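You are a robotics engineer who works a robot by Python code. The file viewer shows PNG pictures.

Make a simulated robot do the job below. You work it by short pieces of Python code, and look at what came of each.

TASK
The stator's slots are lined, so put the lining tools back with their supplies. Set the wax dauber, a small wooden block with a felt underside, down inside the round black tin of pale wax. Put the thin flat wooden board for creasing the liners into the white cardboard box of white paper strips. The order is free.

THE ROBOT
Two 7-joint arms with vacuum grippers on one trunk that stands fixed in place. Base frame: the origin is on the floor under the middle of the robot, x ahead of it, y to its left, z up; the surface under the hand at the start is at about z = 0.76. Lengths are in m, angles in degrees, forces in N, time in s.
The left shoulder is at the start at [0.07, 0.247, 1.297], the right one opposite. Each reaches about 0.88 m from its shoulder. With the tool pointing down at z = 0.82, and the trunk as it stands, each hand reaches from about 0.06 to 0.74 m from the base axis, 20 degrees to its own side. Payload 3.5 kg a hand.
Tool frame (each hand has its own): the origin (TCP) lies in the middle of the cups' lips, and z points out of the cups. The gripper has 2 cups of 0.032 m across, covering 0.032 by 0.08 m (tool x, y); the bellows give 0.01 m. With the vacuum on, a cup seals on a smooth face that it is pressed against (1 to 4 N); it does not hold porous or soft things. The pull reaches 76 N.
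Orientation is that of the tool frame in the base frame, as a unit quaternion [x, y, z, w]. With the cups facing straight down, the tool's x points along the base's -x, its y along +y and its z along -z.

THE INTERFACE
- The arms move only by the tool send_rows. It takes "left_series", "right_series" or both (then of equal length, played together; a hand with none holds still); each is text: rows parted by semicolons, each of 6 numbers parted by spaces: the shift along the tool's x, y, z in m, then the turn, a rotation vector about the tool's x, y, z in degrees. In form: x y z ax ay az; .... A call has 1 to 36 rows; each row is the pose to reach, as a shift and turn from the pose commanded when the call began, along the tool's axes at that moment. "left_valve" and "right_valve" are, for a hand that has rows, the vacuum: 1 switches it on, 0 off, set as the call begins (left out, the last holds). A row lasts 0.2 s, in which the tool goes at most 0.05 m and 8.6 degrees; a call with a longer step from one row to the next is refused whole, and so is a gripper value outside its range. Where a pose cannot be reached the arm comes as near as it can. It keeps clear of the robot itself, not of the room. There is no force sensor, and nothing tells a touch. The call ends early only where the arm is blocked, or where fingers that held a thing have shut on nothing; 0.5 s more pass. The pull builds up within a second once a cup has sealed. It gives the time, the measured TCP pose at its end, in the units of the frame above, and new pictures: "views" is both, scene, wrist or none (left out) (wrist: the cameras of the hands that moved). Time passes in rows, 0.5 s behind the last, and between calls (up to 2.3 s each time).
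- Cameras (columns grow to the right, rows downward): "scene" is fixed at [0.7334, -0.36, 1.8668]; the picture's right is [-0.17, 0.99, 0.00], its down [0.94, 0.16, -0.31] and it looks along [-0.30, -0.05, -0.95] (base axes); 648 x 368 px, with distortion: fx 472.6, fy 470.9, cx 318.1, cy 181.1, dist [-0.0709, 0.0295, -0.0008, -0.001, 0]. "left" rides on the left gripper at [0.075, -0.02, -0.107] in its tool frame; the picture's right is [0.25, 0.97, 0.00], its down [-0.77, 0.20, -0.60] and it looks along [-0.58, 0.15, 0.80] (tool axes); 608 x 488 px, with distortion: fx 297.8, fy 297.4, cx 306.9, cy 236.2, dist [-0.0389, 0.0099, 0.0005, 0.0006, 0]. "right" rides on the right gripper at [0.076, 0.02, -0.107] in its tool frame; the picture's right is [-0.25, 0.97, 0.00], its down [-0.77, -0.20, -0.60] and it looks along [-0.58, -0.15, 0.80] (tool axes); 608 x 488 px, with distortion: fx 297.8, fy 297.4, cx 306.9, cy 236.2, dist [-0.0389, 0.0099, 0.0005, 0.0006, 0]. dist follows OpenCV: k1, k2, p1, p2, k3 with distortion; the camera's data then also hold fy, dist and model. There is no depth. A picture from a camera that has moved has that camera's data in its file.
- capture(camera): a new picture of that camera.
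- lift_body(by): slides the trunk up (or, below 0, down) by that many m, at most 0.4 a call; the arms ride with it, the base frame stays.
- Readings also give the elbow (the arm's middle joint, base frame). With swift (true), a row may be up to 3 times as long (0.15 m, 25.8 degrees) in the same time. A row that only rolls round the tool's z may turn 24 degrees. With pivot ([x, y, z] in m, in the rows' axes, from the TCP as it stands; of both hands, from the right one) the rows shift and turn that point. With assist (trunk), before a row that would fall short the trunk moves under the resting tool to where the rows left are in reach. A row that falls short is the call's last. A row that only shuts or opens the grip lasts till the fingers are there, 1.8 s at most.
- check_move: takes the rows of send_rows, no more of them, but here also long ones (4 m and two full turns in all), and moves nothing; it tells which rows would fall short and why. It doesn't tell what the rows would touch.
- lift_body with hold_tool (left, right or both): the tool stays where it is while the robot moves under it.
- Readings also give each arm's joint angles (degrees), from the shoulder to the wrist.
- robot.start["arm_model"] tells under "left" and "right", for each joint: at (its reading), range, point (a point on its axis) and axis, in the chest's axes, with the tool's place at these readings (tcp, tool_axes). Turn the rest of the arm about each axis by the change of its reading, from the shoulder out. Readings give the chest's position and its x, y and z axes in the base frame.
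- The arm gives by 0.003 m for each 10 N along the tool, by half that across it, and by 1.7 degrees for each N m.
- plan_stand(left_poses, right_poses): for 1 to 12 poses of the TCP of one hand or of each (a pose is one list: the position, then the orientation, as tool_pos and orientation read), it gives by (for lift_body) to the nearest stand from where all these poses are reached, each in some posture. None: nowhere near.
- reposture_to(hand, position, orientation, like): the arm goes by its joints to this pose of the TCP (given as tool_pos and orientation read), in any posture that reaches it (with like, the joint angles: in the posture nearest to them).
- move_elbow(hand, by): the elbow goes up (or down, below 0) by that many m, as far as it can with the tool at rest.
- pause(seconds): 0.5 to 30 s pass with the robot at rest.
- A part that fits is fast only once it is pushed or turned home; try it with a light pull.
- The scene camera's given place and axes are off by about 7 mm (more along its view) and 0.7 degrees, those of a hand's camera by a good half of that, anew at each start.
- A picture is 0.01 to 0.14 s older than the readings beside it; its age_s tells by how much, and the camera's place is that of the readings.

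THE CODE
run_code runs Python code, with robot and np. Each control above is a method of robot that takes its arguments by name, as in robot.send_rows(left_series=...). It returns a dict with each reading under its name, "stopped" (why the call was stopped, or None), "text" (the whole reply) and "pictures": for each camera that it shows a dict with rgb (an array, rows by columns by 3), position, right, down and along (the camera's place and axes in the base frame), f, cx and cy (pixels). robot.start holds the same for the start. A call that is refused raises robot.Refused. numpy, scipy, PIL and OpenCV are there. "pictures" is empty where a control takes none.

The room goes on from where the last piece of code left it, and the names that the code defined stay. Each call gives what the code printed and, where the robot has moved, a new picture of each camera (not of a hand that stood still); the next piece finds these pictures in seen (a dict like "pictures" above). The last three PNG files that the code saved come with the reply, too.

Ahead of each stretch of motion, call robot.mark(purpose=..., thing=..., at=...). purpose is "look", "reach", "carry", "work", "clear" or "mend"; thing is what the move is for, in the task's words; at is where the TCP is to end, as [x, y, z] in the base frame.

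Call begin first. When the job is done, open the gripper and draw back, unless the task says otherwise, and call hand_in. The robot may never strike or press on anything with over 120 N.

Request:
begin()

```text
The code runs in /workdir/runs/start0.
t: 0.0
left_tool_pos: [0.5666, -0.0728, 1.0983]
left_orientation: [0.001, 1.0, 0.0, 0.0]
left_joint angles: [123.9, -19.8, 37.1, 70.8, 32.1, -48.8, 11.5]
left_elbow: [0.3539, 0.1081, 1.4617]
right_tool_pos: [0.4088, -0.4739, 1.1372]
right_orientation: [0.001, 1.0, -0.001, 0.0]
right_joint angles: [163.8, 48.1, 0.6, 116.3, 53.6, -27.0, -48.1]
right_elbow: [0.1672, -0.5118, 1.5178]
trunk travel left (down, up): [-0.793, 0.047]
chest position: [0.0001, 0.0001, 1.297]
chest axes: [[1.0, 0.0002, -0.0002], [-0.0002, 1.0, 0.0002], [0.0002, -0.0002, 1.0]]
at 0 s; pictures: scene, right, left
```

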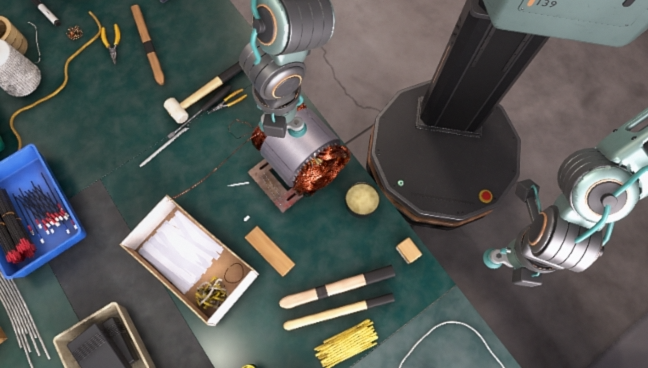

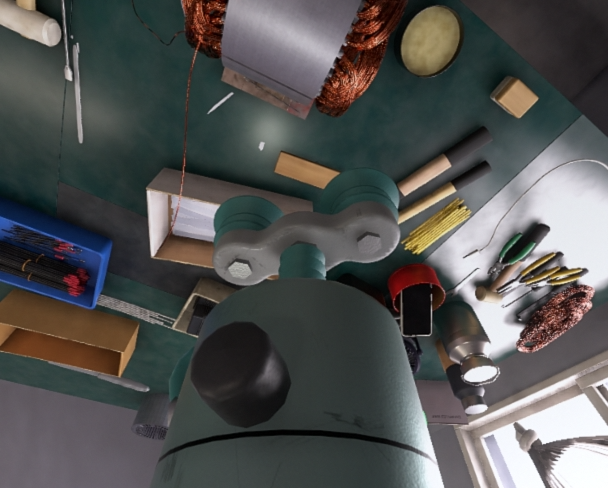

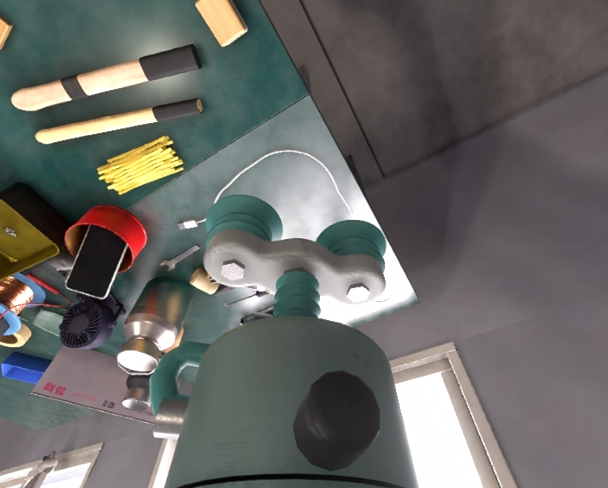

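```python
import cv2, numpy as np
from PIL import Image
S=robot.start
print(S.keys())
print(S['text'])
for k,p in S['pictures'].items():
    print(k,{a:(b if a!='rgb' else b.shape) for a,b in p.items()})
print(S['arm_model'])
def crop(p,x0,y0,x1,y1,s,name):
    im=p['rgb'][y0:y1,x0:x1]
    im=cv2.resize(im,None,fx=s,fy=s,interpolation=cv2.INTER_CUBIC)
    Image.fromarray(im).save(name)
P0=S['pictures']
crop(P0['scene'],100,90,460,350,4,'a.png')
crop(P0['right'],360,0,600,160,5,'b.png')
crop(P0['right'],120,100,400,300,4,'c.png')
```

```text
dict_keys(['stopped', 'text', 't', 'left_tool_pos', 'left_orientation', 'left_joint angles', 'left_elbow', 'right_tool_pos', 'right_orientation', 'right_joint angles', 'right_elbow', 'trunk travel left (down, up)', 'chest position', 'chest axes', 'pictures', 'arm_model'])
t: 0.0
left_tool_pos: [0.5666, -0.0728, 1.0983]
left_orientation: [0.001, 1.0, 0.0, 0.0]
left_joint angles: [123.9, -19.8, 37.1, 70.8, 32.1, -48.8, 11.5]
left_elbow: [0.3539, 0.1081, 1.4617]
right_tool_pos: [0.4088, -0.4739, 1.1372]
right_orientation: [0.001, 1.0, -0.001, 0.0]
right_joint angles: [163.8, 48.1, 0.6, 116.3, 53.6, -27.0, -48.1]
right_elbow: [0.1672, -0.5118, 1.5178]
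trunk travel left (down, up): [-0.793, 0.047]
chest position: [0.0001, 0.0001, 1.297]
chest axes: [[1.0, 0.0002, -0.0002], [-0.0002, 1.0, 0.0002], [0.0002, -0.0002, 1.0]]
scene {'position': array([ 0.7334, -0.36  ,  1.8668]), 'right': array([-0.1684,  0.9857,  0.    ]), 'down': array([ 0.9378,  0.1602, -0.3079]), 'along': array([-0.3036, -0.0519, -0.9514]), 'f': 472.6, 'cx': 318.1, 'cy': 181.1, 'fy': 470.9, 'dist': array([-0.0709,  0.0295, -0.0008, -0.001 ,  0.    ]), 'model': 'radial', 'age_s': 0.088, 'rgb': (368, 648, 3)}
right {'position': array([ 0.3328, -0.4528,  1.2425]), 'right': array([ 2.534e-01,  9.674e-01, -5.000e-04]), 'down': array([ 0.7706, -0.2014,  0.6046]), 'along': array([ 0.5847, -0.1536, -0.7966]), 'f': 297.8, 'cx': 306.9, 'cy': 236.2, 'fy': 297.4, 'dist': array([-0.0389,  0.0099,  0.0005,  0.0006,  0.    ]), 'model': 'radial', 'age_s': 0.104, 'rgb': (488, 608, 3)}
left {'position': array([ 0.4923, -0.0946,  1.2072]), 'right': array([-2.534e-01,  9.673e-01, -7.000e-04]), 'down': array([0.7712, 0.2024, 0.6035]), 'along': array([ 0.5841,  0.1524, -0.7973]), 'f': 297.8, 'cx': 306.9, 'cy': 236.2, 'fy': 297.4, 'dist': array([-0.0389,  0.0099,  0.0005,  0.0006,  0.    ]), 'model': 'radial', 'age_s': 0.087, 'rgb': (488, 608, 3)}
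{'left': {'at': [123.94, -19.76, 37.14, 70.76, 32.11, -48.76, 11.55], 'range': [[-66.0, 170.0], [-23.0, 147.0], [-147.0, 147.0], [2.0, 144.0], [-84.0, 84.0], [-115.0, 115.0], [-172.0, 172.0]], 'point': [[0.0698, 0.1745, 0.0], [0.0698, 0.247, 0.0], [0.1535, 0.2108, 0.0564], [0.3573, 0.1086, 0.1637], [0.5099, -0.0615, 0.0441], [0.5671, -0.0731, -0.0072], [0.5671, -0.0731, -0.0622]], 'axis': [[0.0, -1.0, 0.0002], [-0.5585, 0.0002, 0.8295], [-0.7806, 0.338, -0.5257], [0.5608, 0.7501, -0.3505], [0.6461, -0.1318, 0.7518], [-0.1998, -0.9798, 0.0], [0.0003, -0.0001, 1.0]], 'slides': [False, False, False, False, False, False, False], 'tcp': [0.5671, -0.0731, -0.1972], 'tool_axes': [[-1.0, -0.0004, 0.0003], [-0.0004, 1.0, 0.0001], [-0.0003, 0.0001, -1.0]]}, 'right': {'at': [163.76, 48.07, 0.64, 116.33, 53.62, -27.04, -48.12], 'range': [[-66.0, 170.0], [-23.0, 147.0], [-147.0, 147.0], [2.0, 144.0], [-84.0, 84.0], [-115.0, 115.0], [-172.0, 172.0]], 'point': [[0.0698, -0.1739, 0.0001], [0.0698, -0.2464, 0.0001], [0.0898, -0.3261, 0.0689], [0.1664, -0.5119, 0.221], [0.3846, -0.4463, 0.0999], [0.4082, -0.4726, 0.0307], [0.4082, -0.4726, -0.0243]], 'axis': [[0.0, -1.0, 0.0002], [0.9601, -0.0001, -0.2795], [0.1868, -0.7438, 0.6417], [0.1972, 0.6683, 0.7173], [-0.5943, 0.6634, -0.4547], [-0.7447, -0.6674, -0.0003], [0.0003, 0.0001, -1.0]], 'slides': [False, False, False, False, False, False, False], 'tcp': [0.4082, -0.4726, -0.1593], 'tool_axes': [[-1.0, 0.0003, -0.0003], [0.0003, 1.0, 0.0001], [0.0003, 0.0001, -1.0]]}}
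at 0 s; pictures: a.png, b.png, c.png
```

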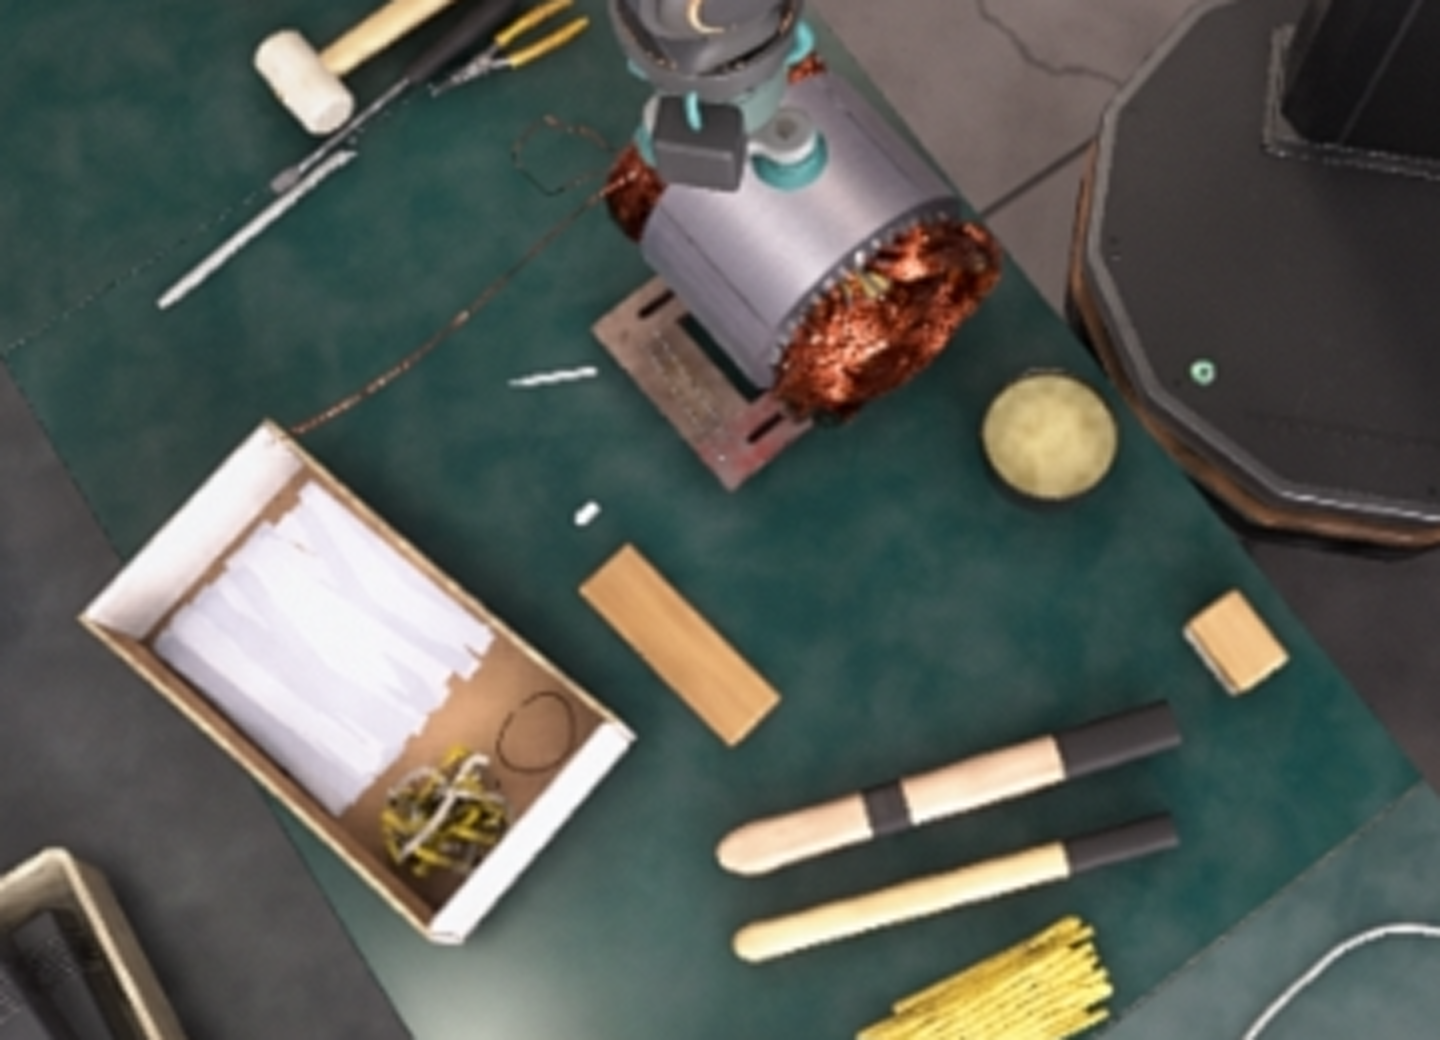

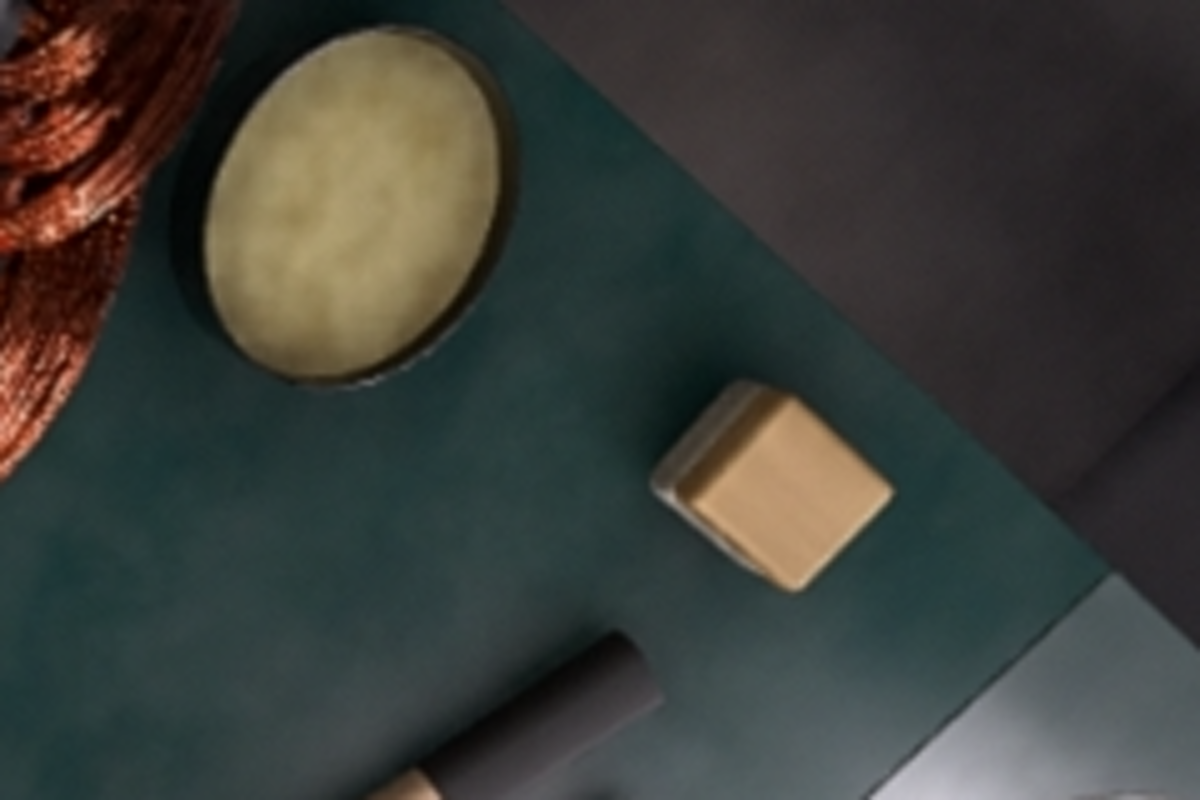

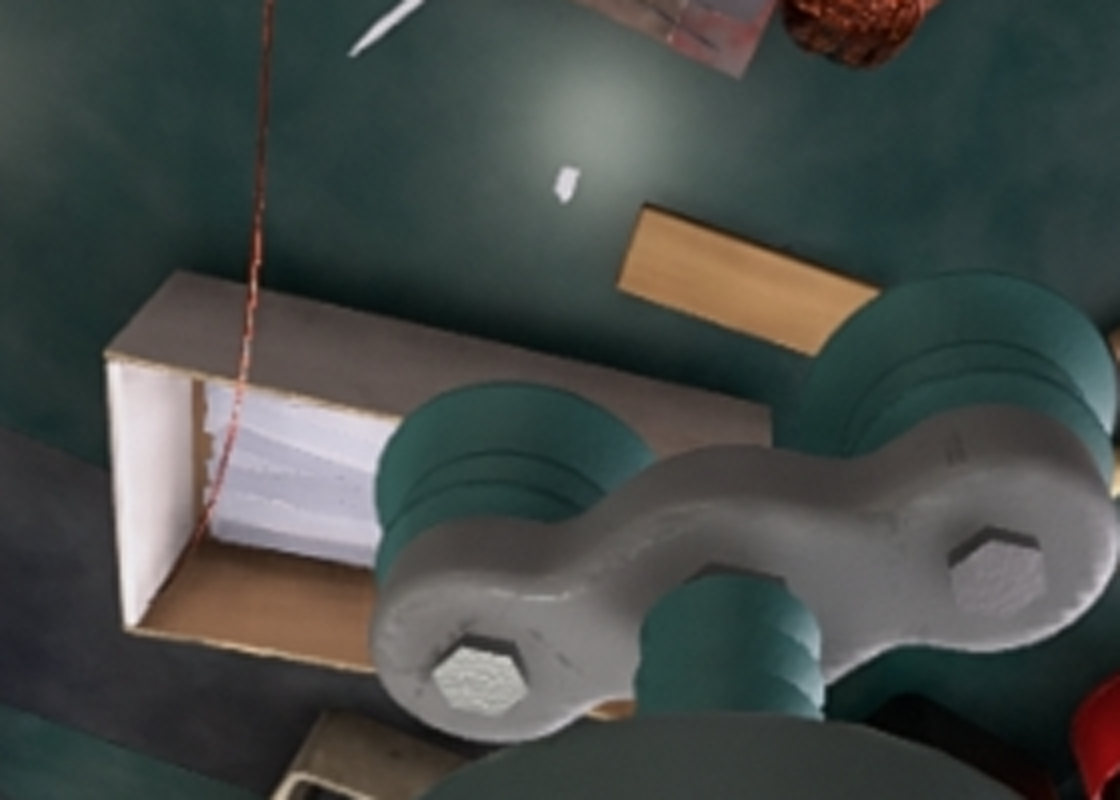

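```python
def K(p): return np.array([[p['f'],0,p['cx']],[0,p.get('fy',p['f']),p['cy']],[0,0,1]])
def Rm(p): return np.stack([p['right'],p['down'],p['along']],1)
def ray(p,u,v):
    n=cv2.undistortPoints(np.array([[[u,v]]],float),K(p),np.array(p['dist'],float))[0,0]
    d=Rm(p)@np.array([n[0],n[1],1]); return np.array(p['position']),d/np.linalg.norm(d)
def onz(p,u,v,z):
    o,d=ray(p,u,v); return o+d*(z-o[2])/d[2]
def proj(p,X):
    X=np.atleast_2d(X); c=(X-p['position'])@Rm(p)
    return cv2.projectPoints(c,np.zeros(3),np.zeros(3),K(p),np.array(p['dist'],float))[0][:,0]
def tri(*obs):
    A=np.zeros((3,3));b=np.zeros(3);rs=[ray(*o) for o in obs]
    for o,d in rs:
        M=np.eye(3)-np.outer(d,d);A+=M;b+=M@o
    X=np.linalg.solve(A,b)
    return X.round(4),[round(float(np.linalg.norm(np.cross(X-o,d))),4) for o,d in rs]
def uc(x,y,x0,y0,s): return (x0+(x+.5)/s-.5,y0+(y+.5)/s-.5)
np.set_printoptions(suppress=True,precision=4)
crop(P0['left'],150,0,350,110,6,'a.png')
crop(P0['scene'],335,170,465,300,8,'b.png')
crop(P0['left'],0,0,220,200,5,'c.png')
```

```text
at 0 s; pictures: a.png, b.png, c.png
```

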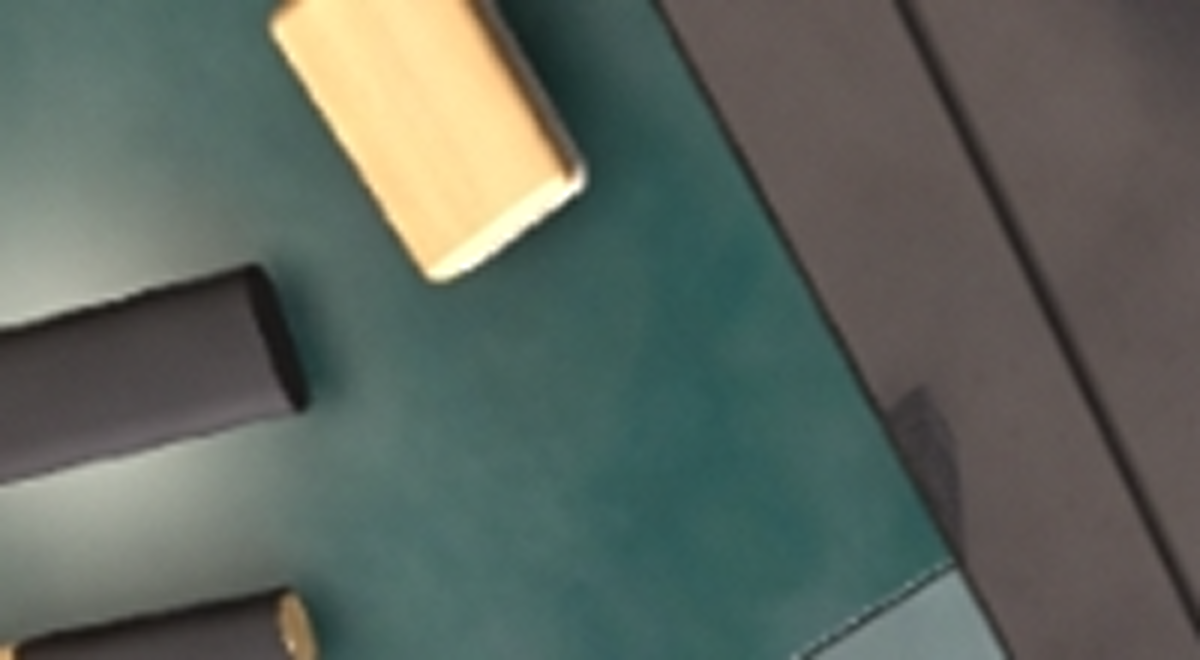

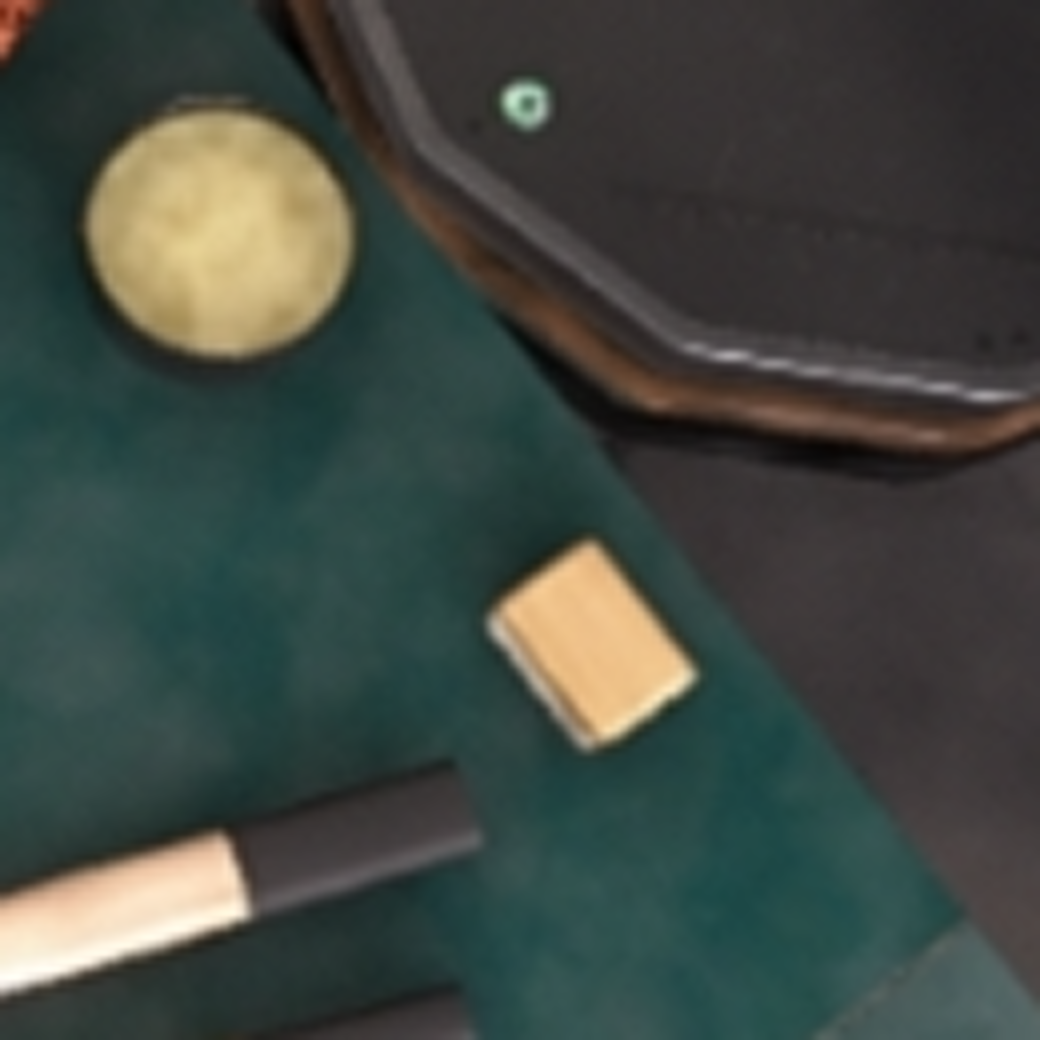

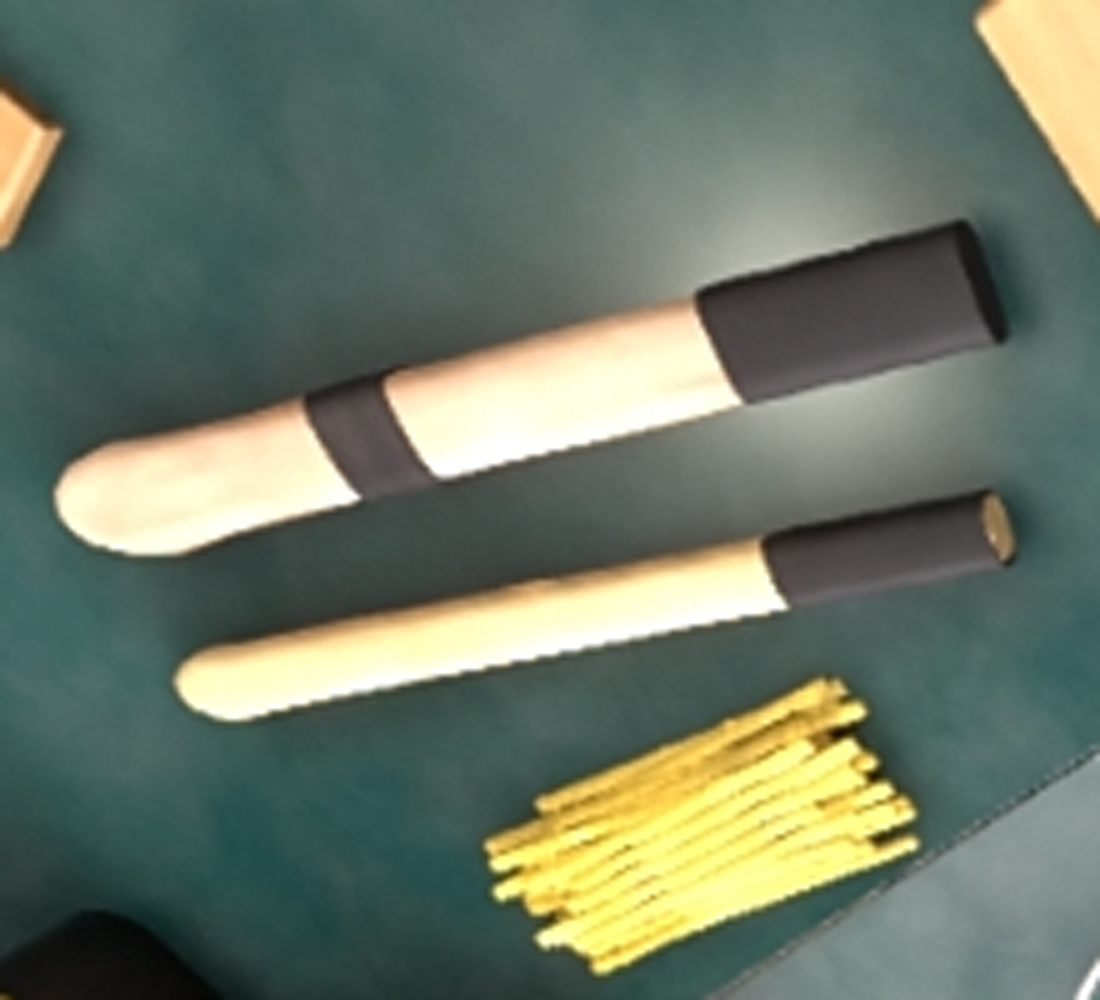

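```python
sc,rc,lc=P0['scene'],P0['right'],P0['left']
s8=lambda x,y:(sc,*uc(x,y,335,170,8)); r5=lambda x,y:(rc,*uc(x,y,360,0,5)); l6=lambda x,y:(lc,*uc(x,y,150,0,6))
s4=lambda x,y:(sc,*uc(x,y,100,90,4)); r4=lambda x,y:(rc,*uc(x,y,120,100,4)); l5=lambda x,y:(lc,*uc(x,y,0,0,5))
print('A',tri(s8(590,540),r5(790,397)))
print('B',tri(s8(698,675),r5(893,490),l6(560,178)),tri(r5(893,490),l6(560,178)))
print('C',tri(s8(605,740),r5(797,590),l6(430,275)),tri(r5(797,590),l6(430,275)))
print('D',tri(s8(500,607),r5(690,500),l6(272,25)),tri(r5(690,500),l6(272,25)))
print('mat',tri(s8(962,915),r5(1112,573),l6(955,562)),tri(r5(1112,573),l6(955,562)))
print('tin',tri(s8(220,232),r5(352,203)))
print('board',tri(s4(630,543),r4(645,205)),tri(s4(580,588),r4(617,287)),tri(s4(780,698),l5(55,130)))
for q in [(630,543),(580,588),(731,745),(780,698)]: print(onz(*s4(*q),0.765))
print('box',tri(s4(270,420),r4(106,354)),tri(s4(80,617),r4(127,630)))
print('speck',tri(s4(587,513),r4(566,184)))
print('plate',tri(s4(731,490),r4(741,78)))
```

```text
A (array([ 0.4819, -0.1828,  0.7723]), [0.0052, 0.0052])
B (array([ 0.5183, -0.157 ,  0.7874]), [0.0055, 0.0109, 0.009]) (array([ 0.5147, -0.16  ,  0.7929]), [0.0093, 0.0093])
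C (array([ 0.5413, -0.1805,  0.7878]), [0.0051, 0.0107, 0.0084]) (array([ 0.5374, -0.1827,  0.7935]), [0.009, 0.009])
D (array([ 0.5075, -0.2142,  0.7859]), [0.005, 0.011, 0.0083]) (array([ 0.5042, -0.2157,  0.7909]), [0.0092, 0.0092])
mat (array([ 0.5718, -0.0649,  0.7582]), [0.0029, 0.0101, 0.0079]) (array([ 0.5687, -0.0672,  0.7636]), [0.0088, 0.0088])
tin (array([ 0.4043, -0.3028,  0.7638]), [0.0056, 0.0056])
board (array([ 0.5104, -0.5481,  0.7363]), [0.0012, 0.0012]) (array([ 0.5434, -0.5719,  0.7386]), [0.0012, 0.0012]) (array([ 0.5908, -0.4398,  0.7765]), [0.0025, 0.0025])
[ 0.5159 -0.5445  0.765 ]
[ 0.5477 -0.5681  0.765 ]
[ 0.6232 -0.4625  0.765 ]
[ 0.5916 -0.4396  0.765 ]
box (array([ 0.4876, -0.7626,  0.8115]), [0.0027, 0.0027]) (array([ 0.621 , -0.8378,  0.8134]), [0.0014, 0.0014])
speck (array([ 0.4948, -0.5799,  0.7288]), [0.0008, 0.0008])
plate (array([ 0.4677, -0.4931,  0.7397]), [0.0013, 0.0013])
at 0 s; pictures: none, as the robot has not moved
```

```python
def avg(cam,n=6):
    ps=[robot.capture(camera=cam)['pictures'][cam] for i in range(n)]
    p=dict(ps[0]); p['rgb']=np.mean([q['rgb'] for q in ps],0).round().astype(np.uint8); return p
crop(rc,0,0,304,400,4,'a.png')
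crop(rc,304,0,608,400,4,'b.png')
crop(sc,0,0,324,368,4,'c.png')
```

```text
at 0 s; pictures: a.png, b.png, c.png
```

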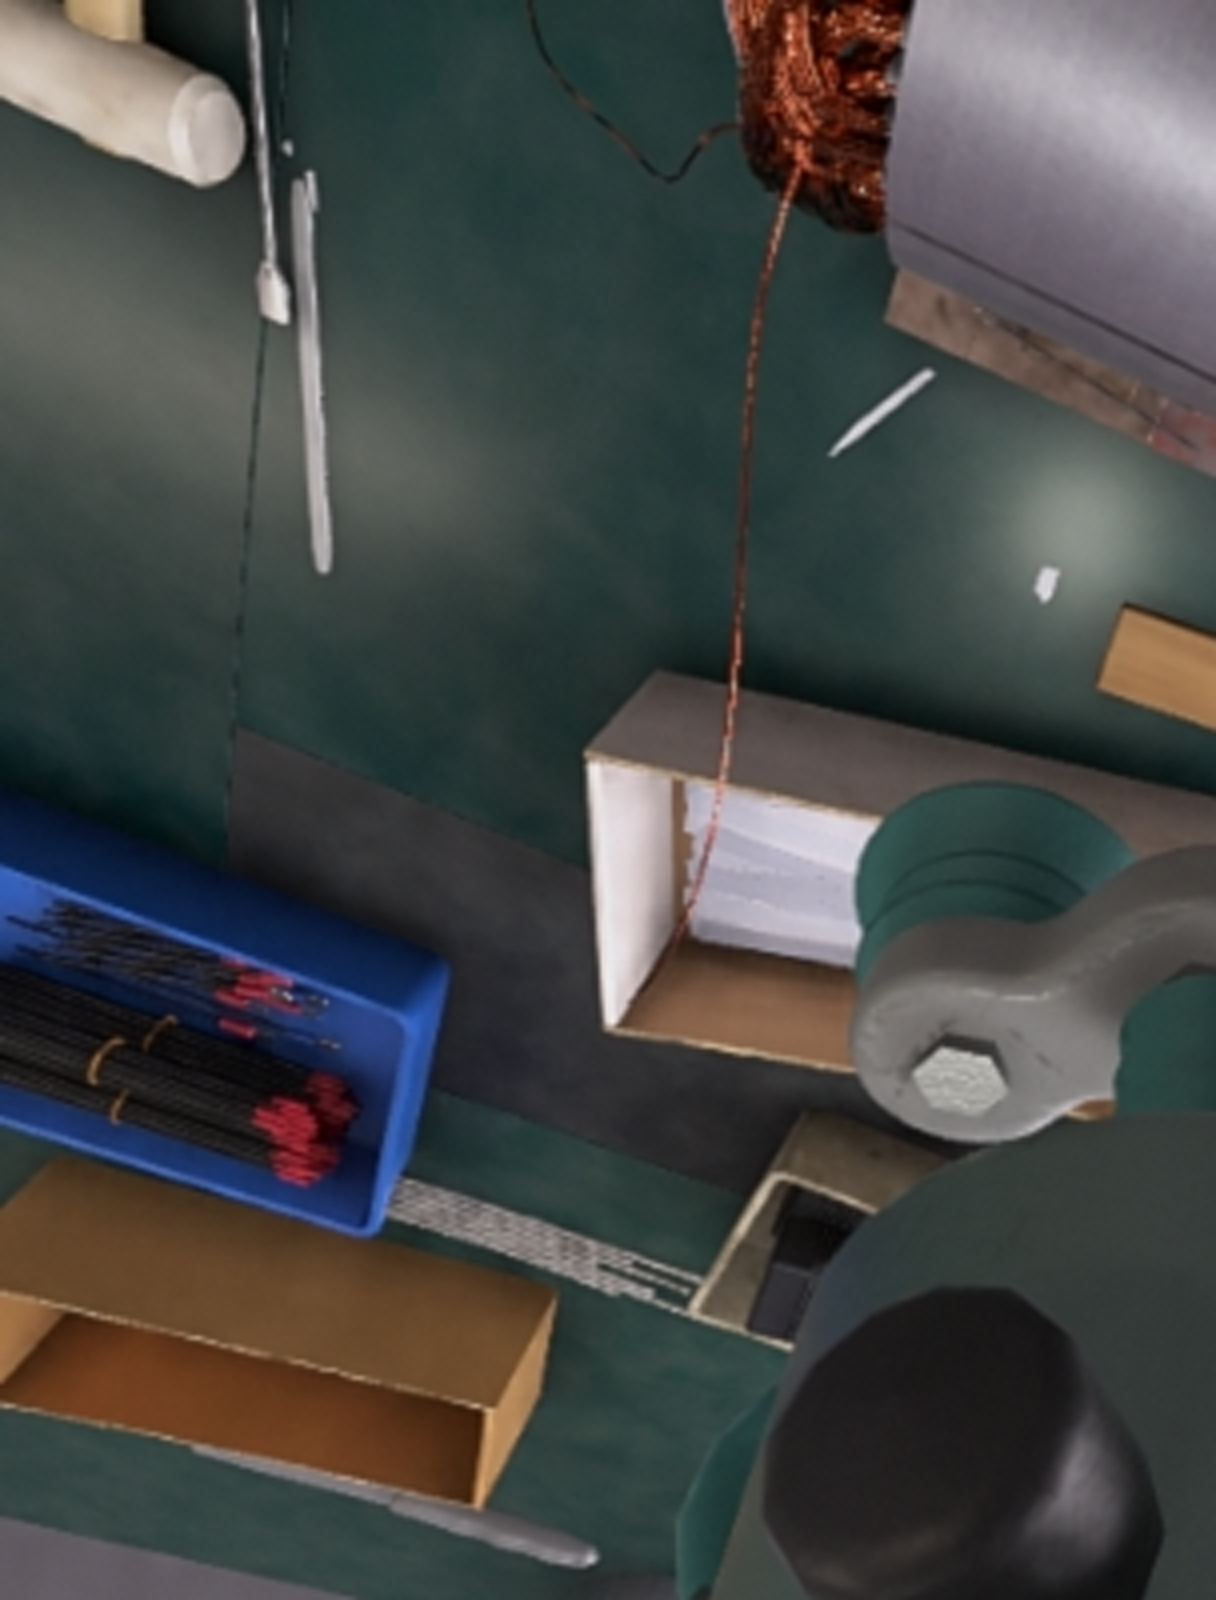

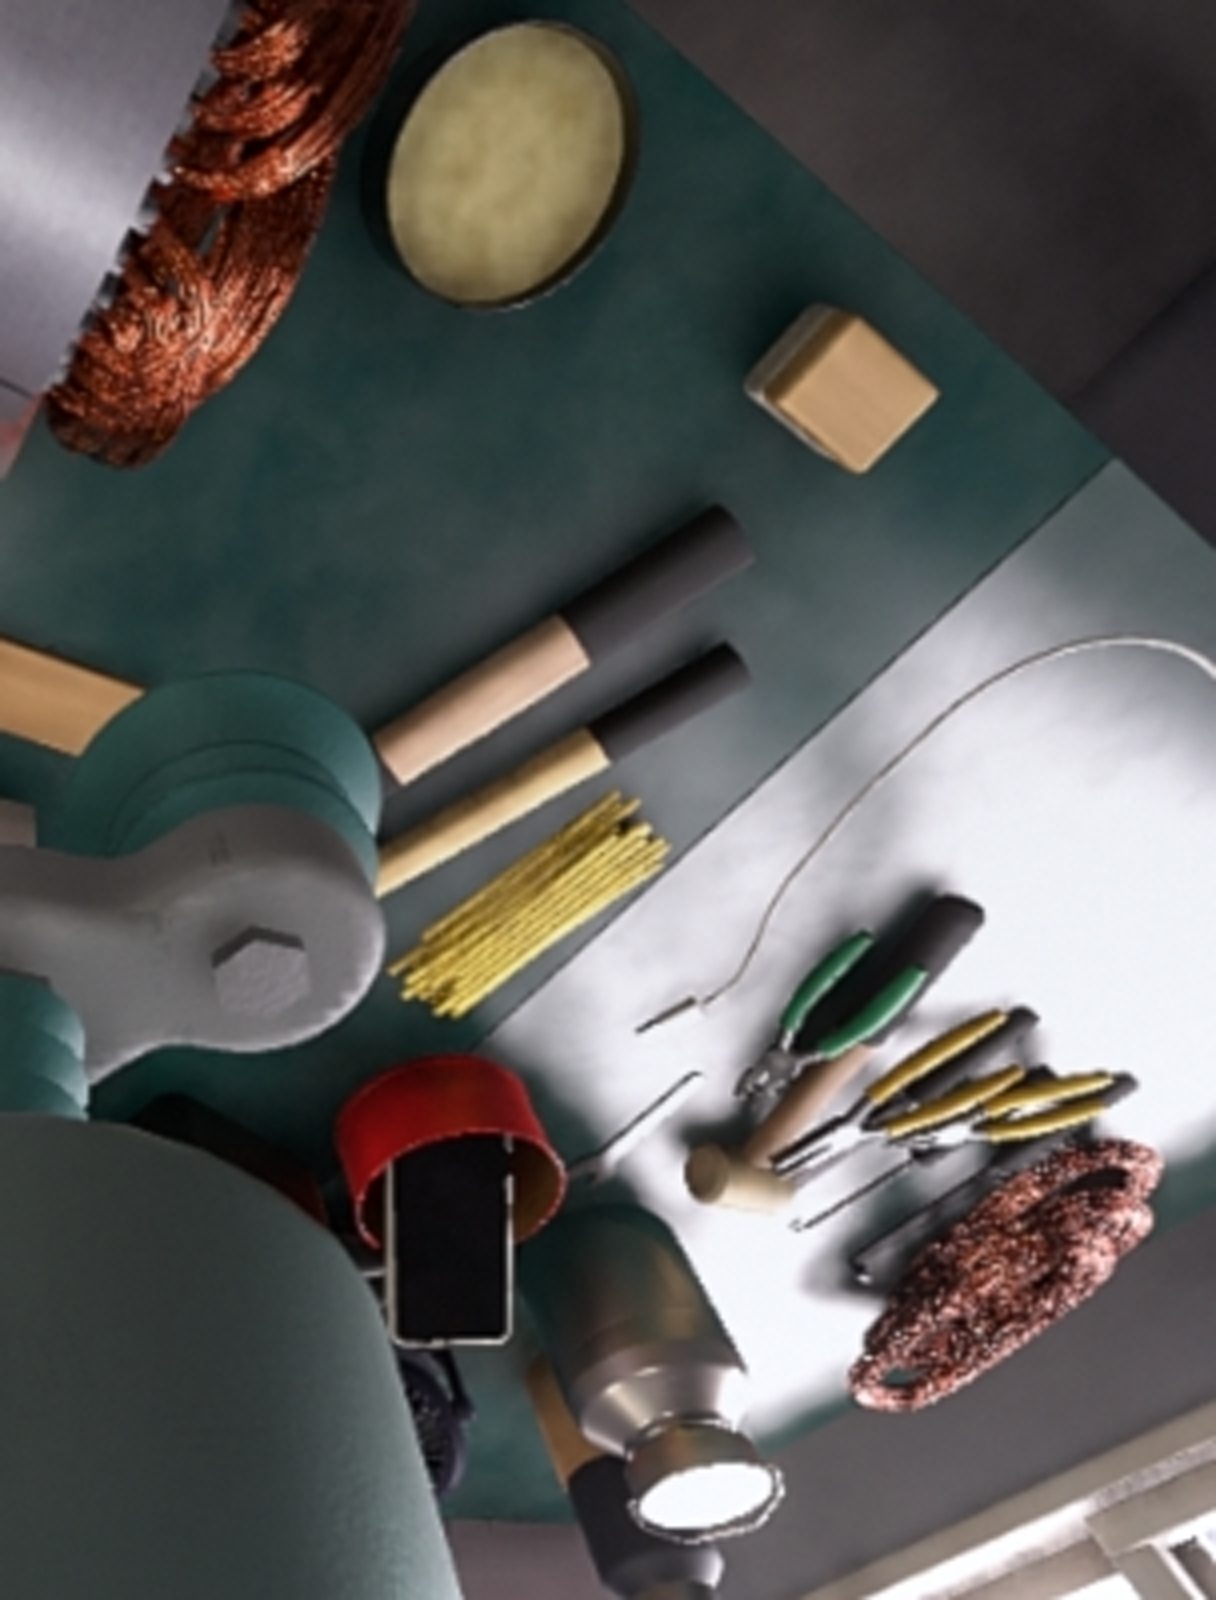

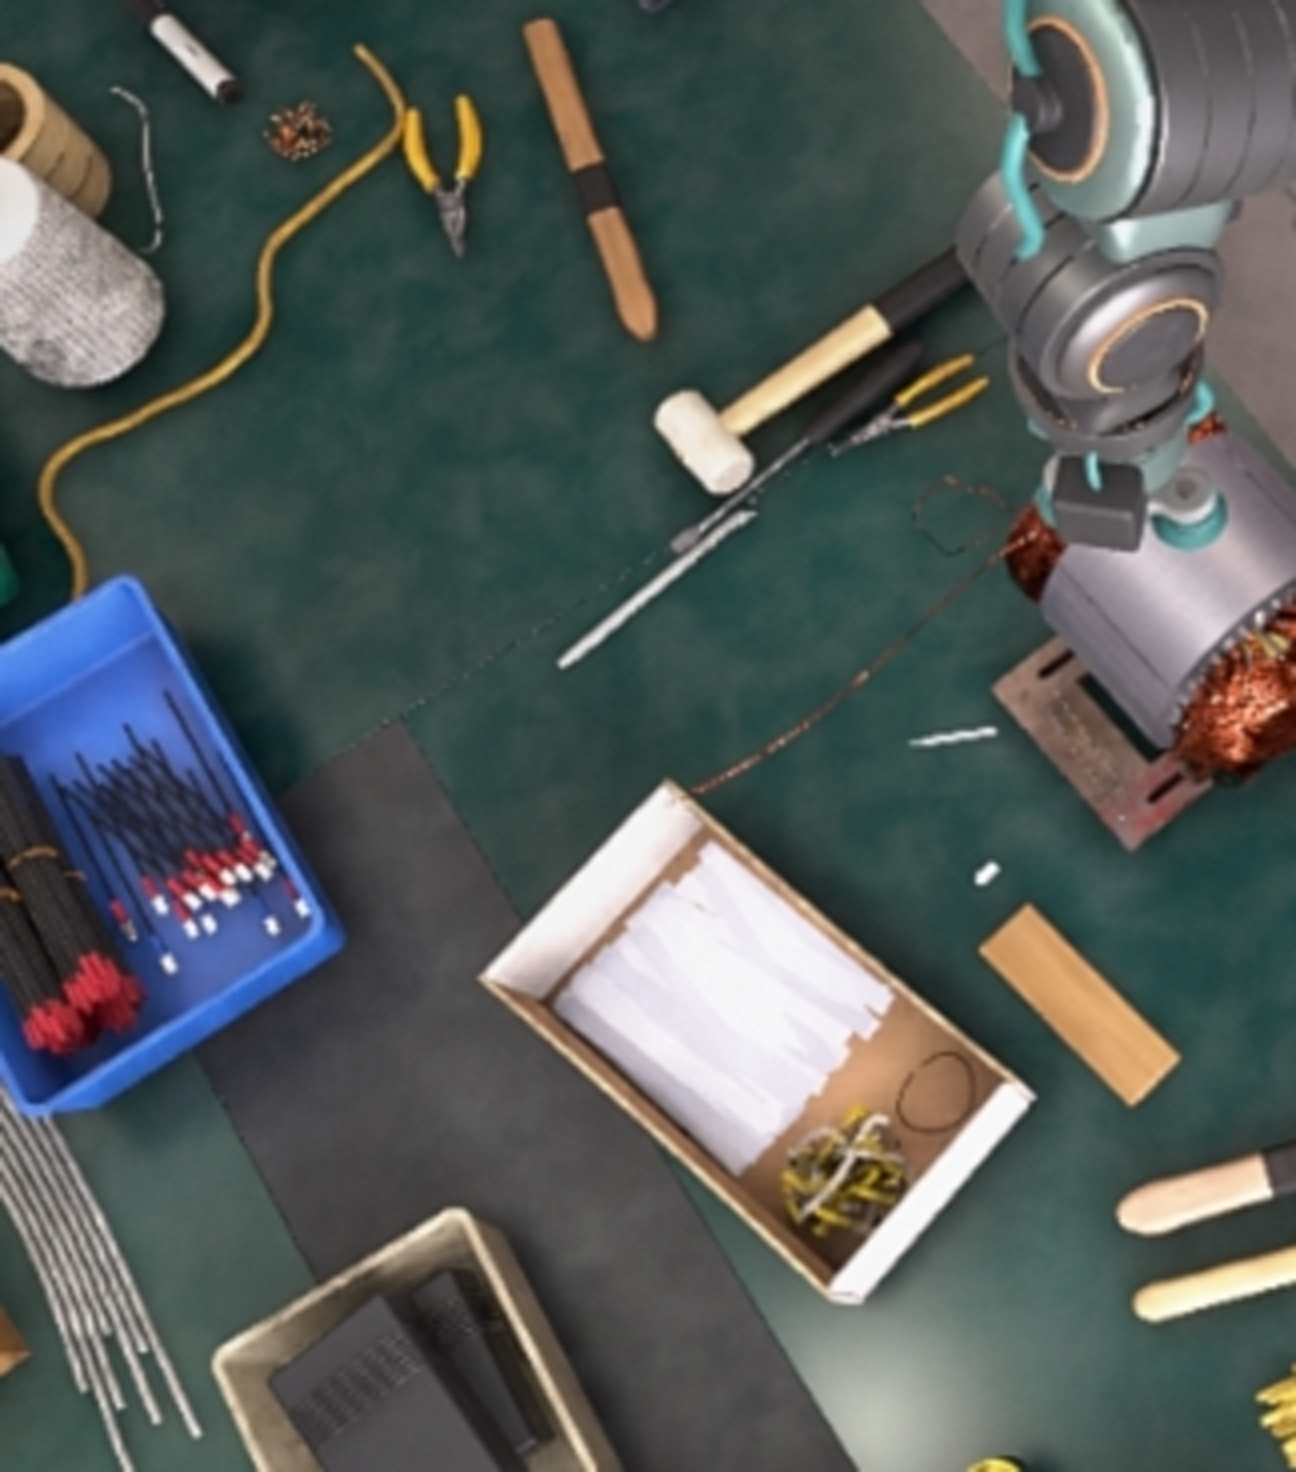

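```python
crop(sc,324,0,648,368,4,'a.png')
crop(lc,0,0,440,440,3,'b.png')
crop(sc,465,160,625,310,8,'c.png')
```

```text
at 0 s; pictures: a.png, b.png, c.png
```

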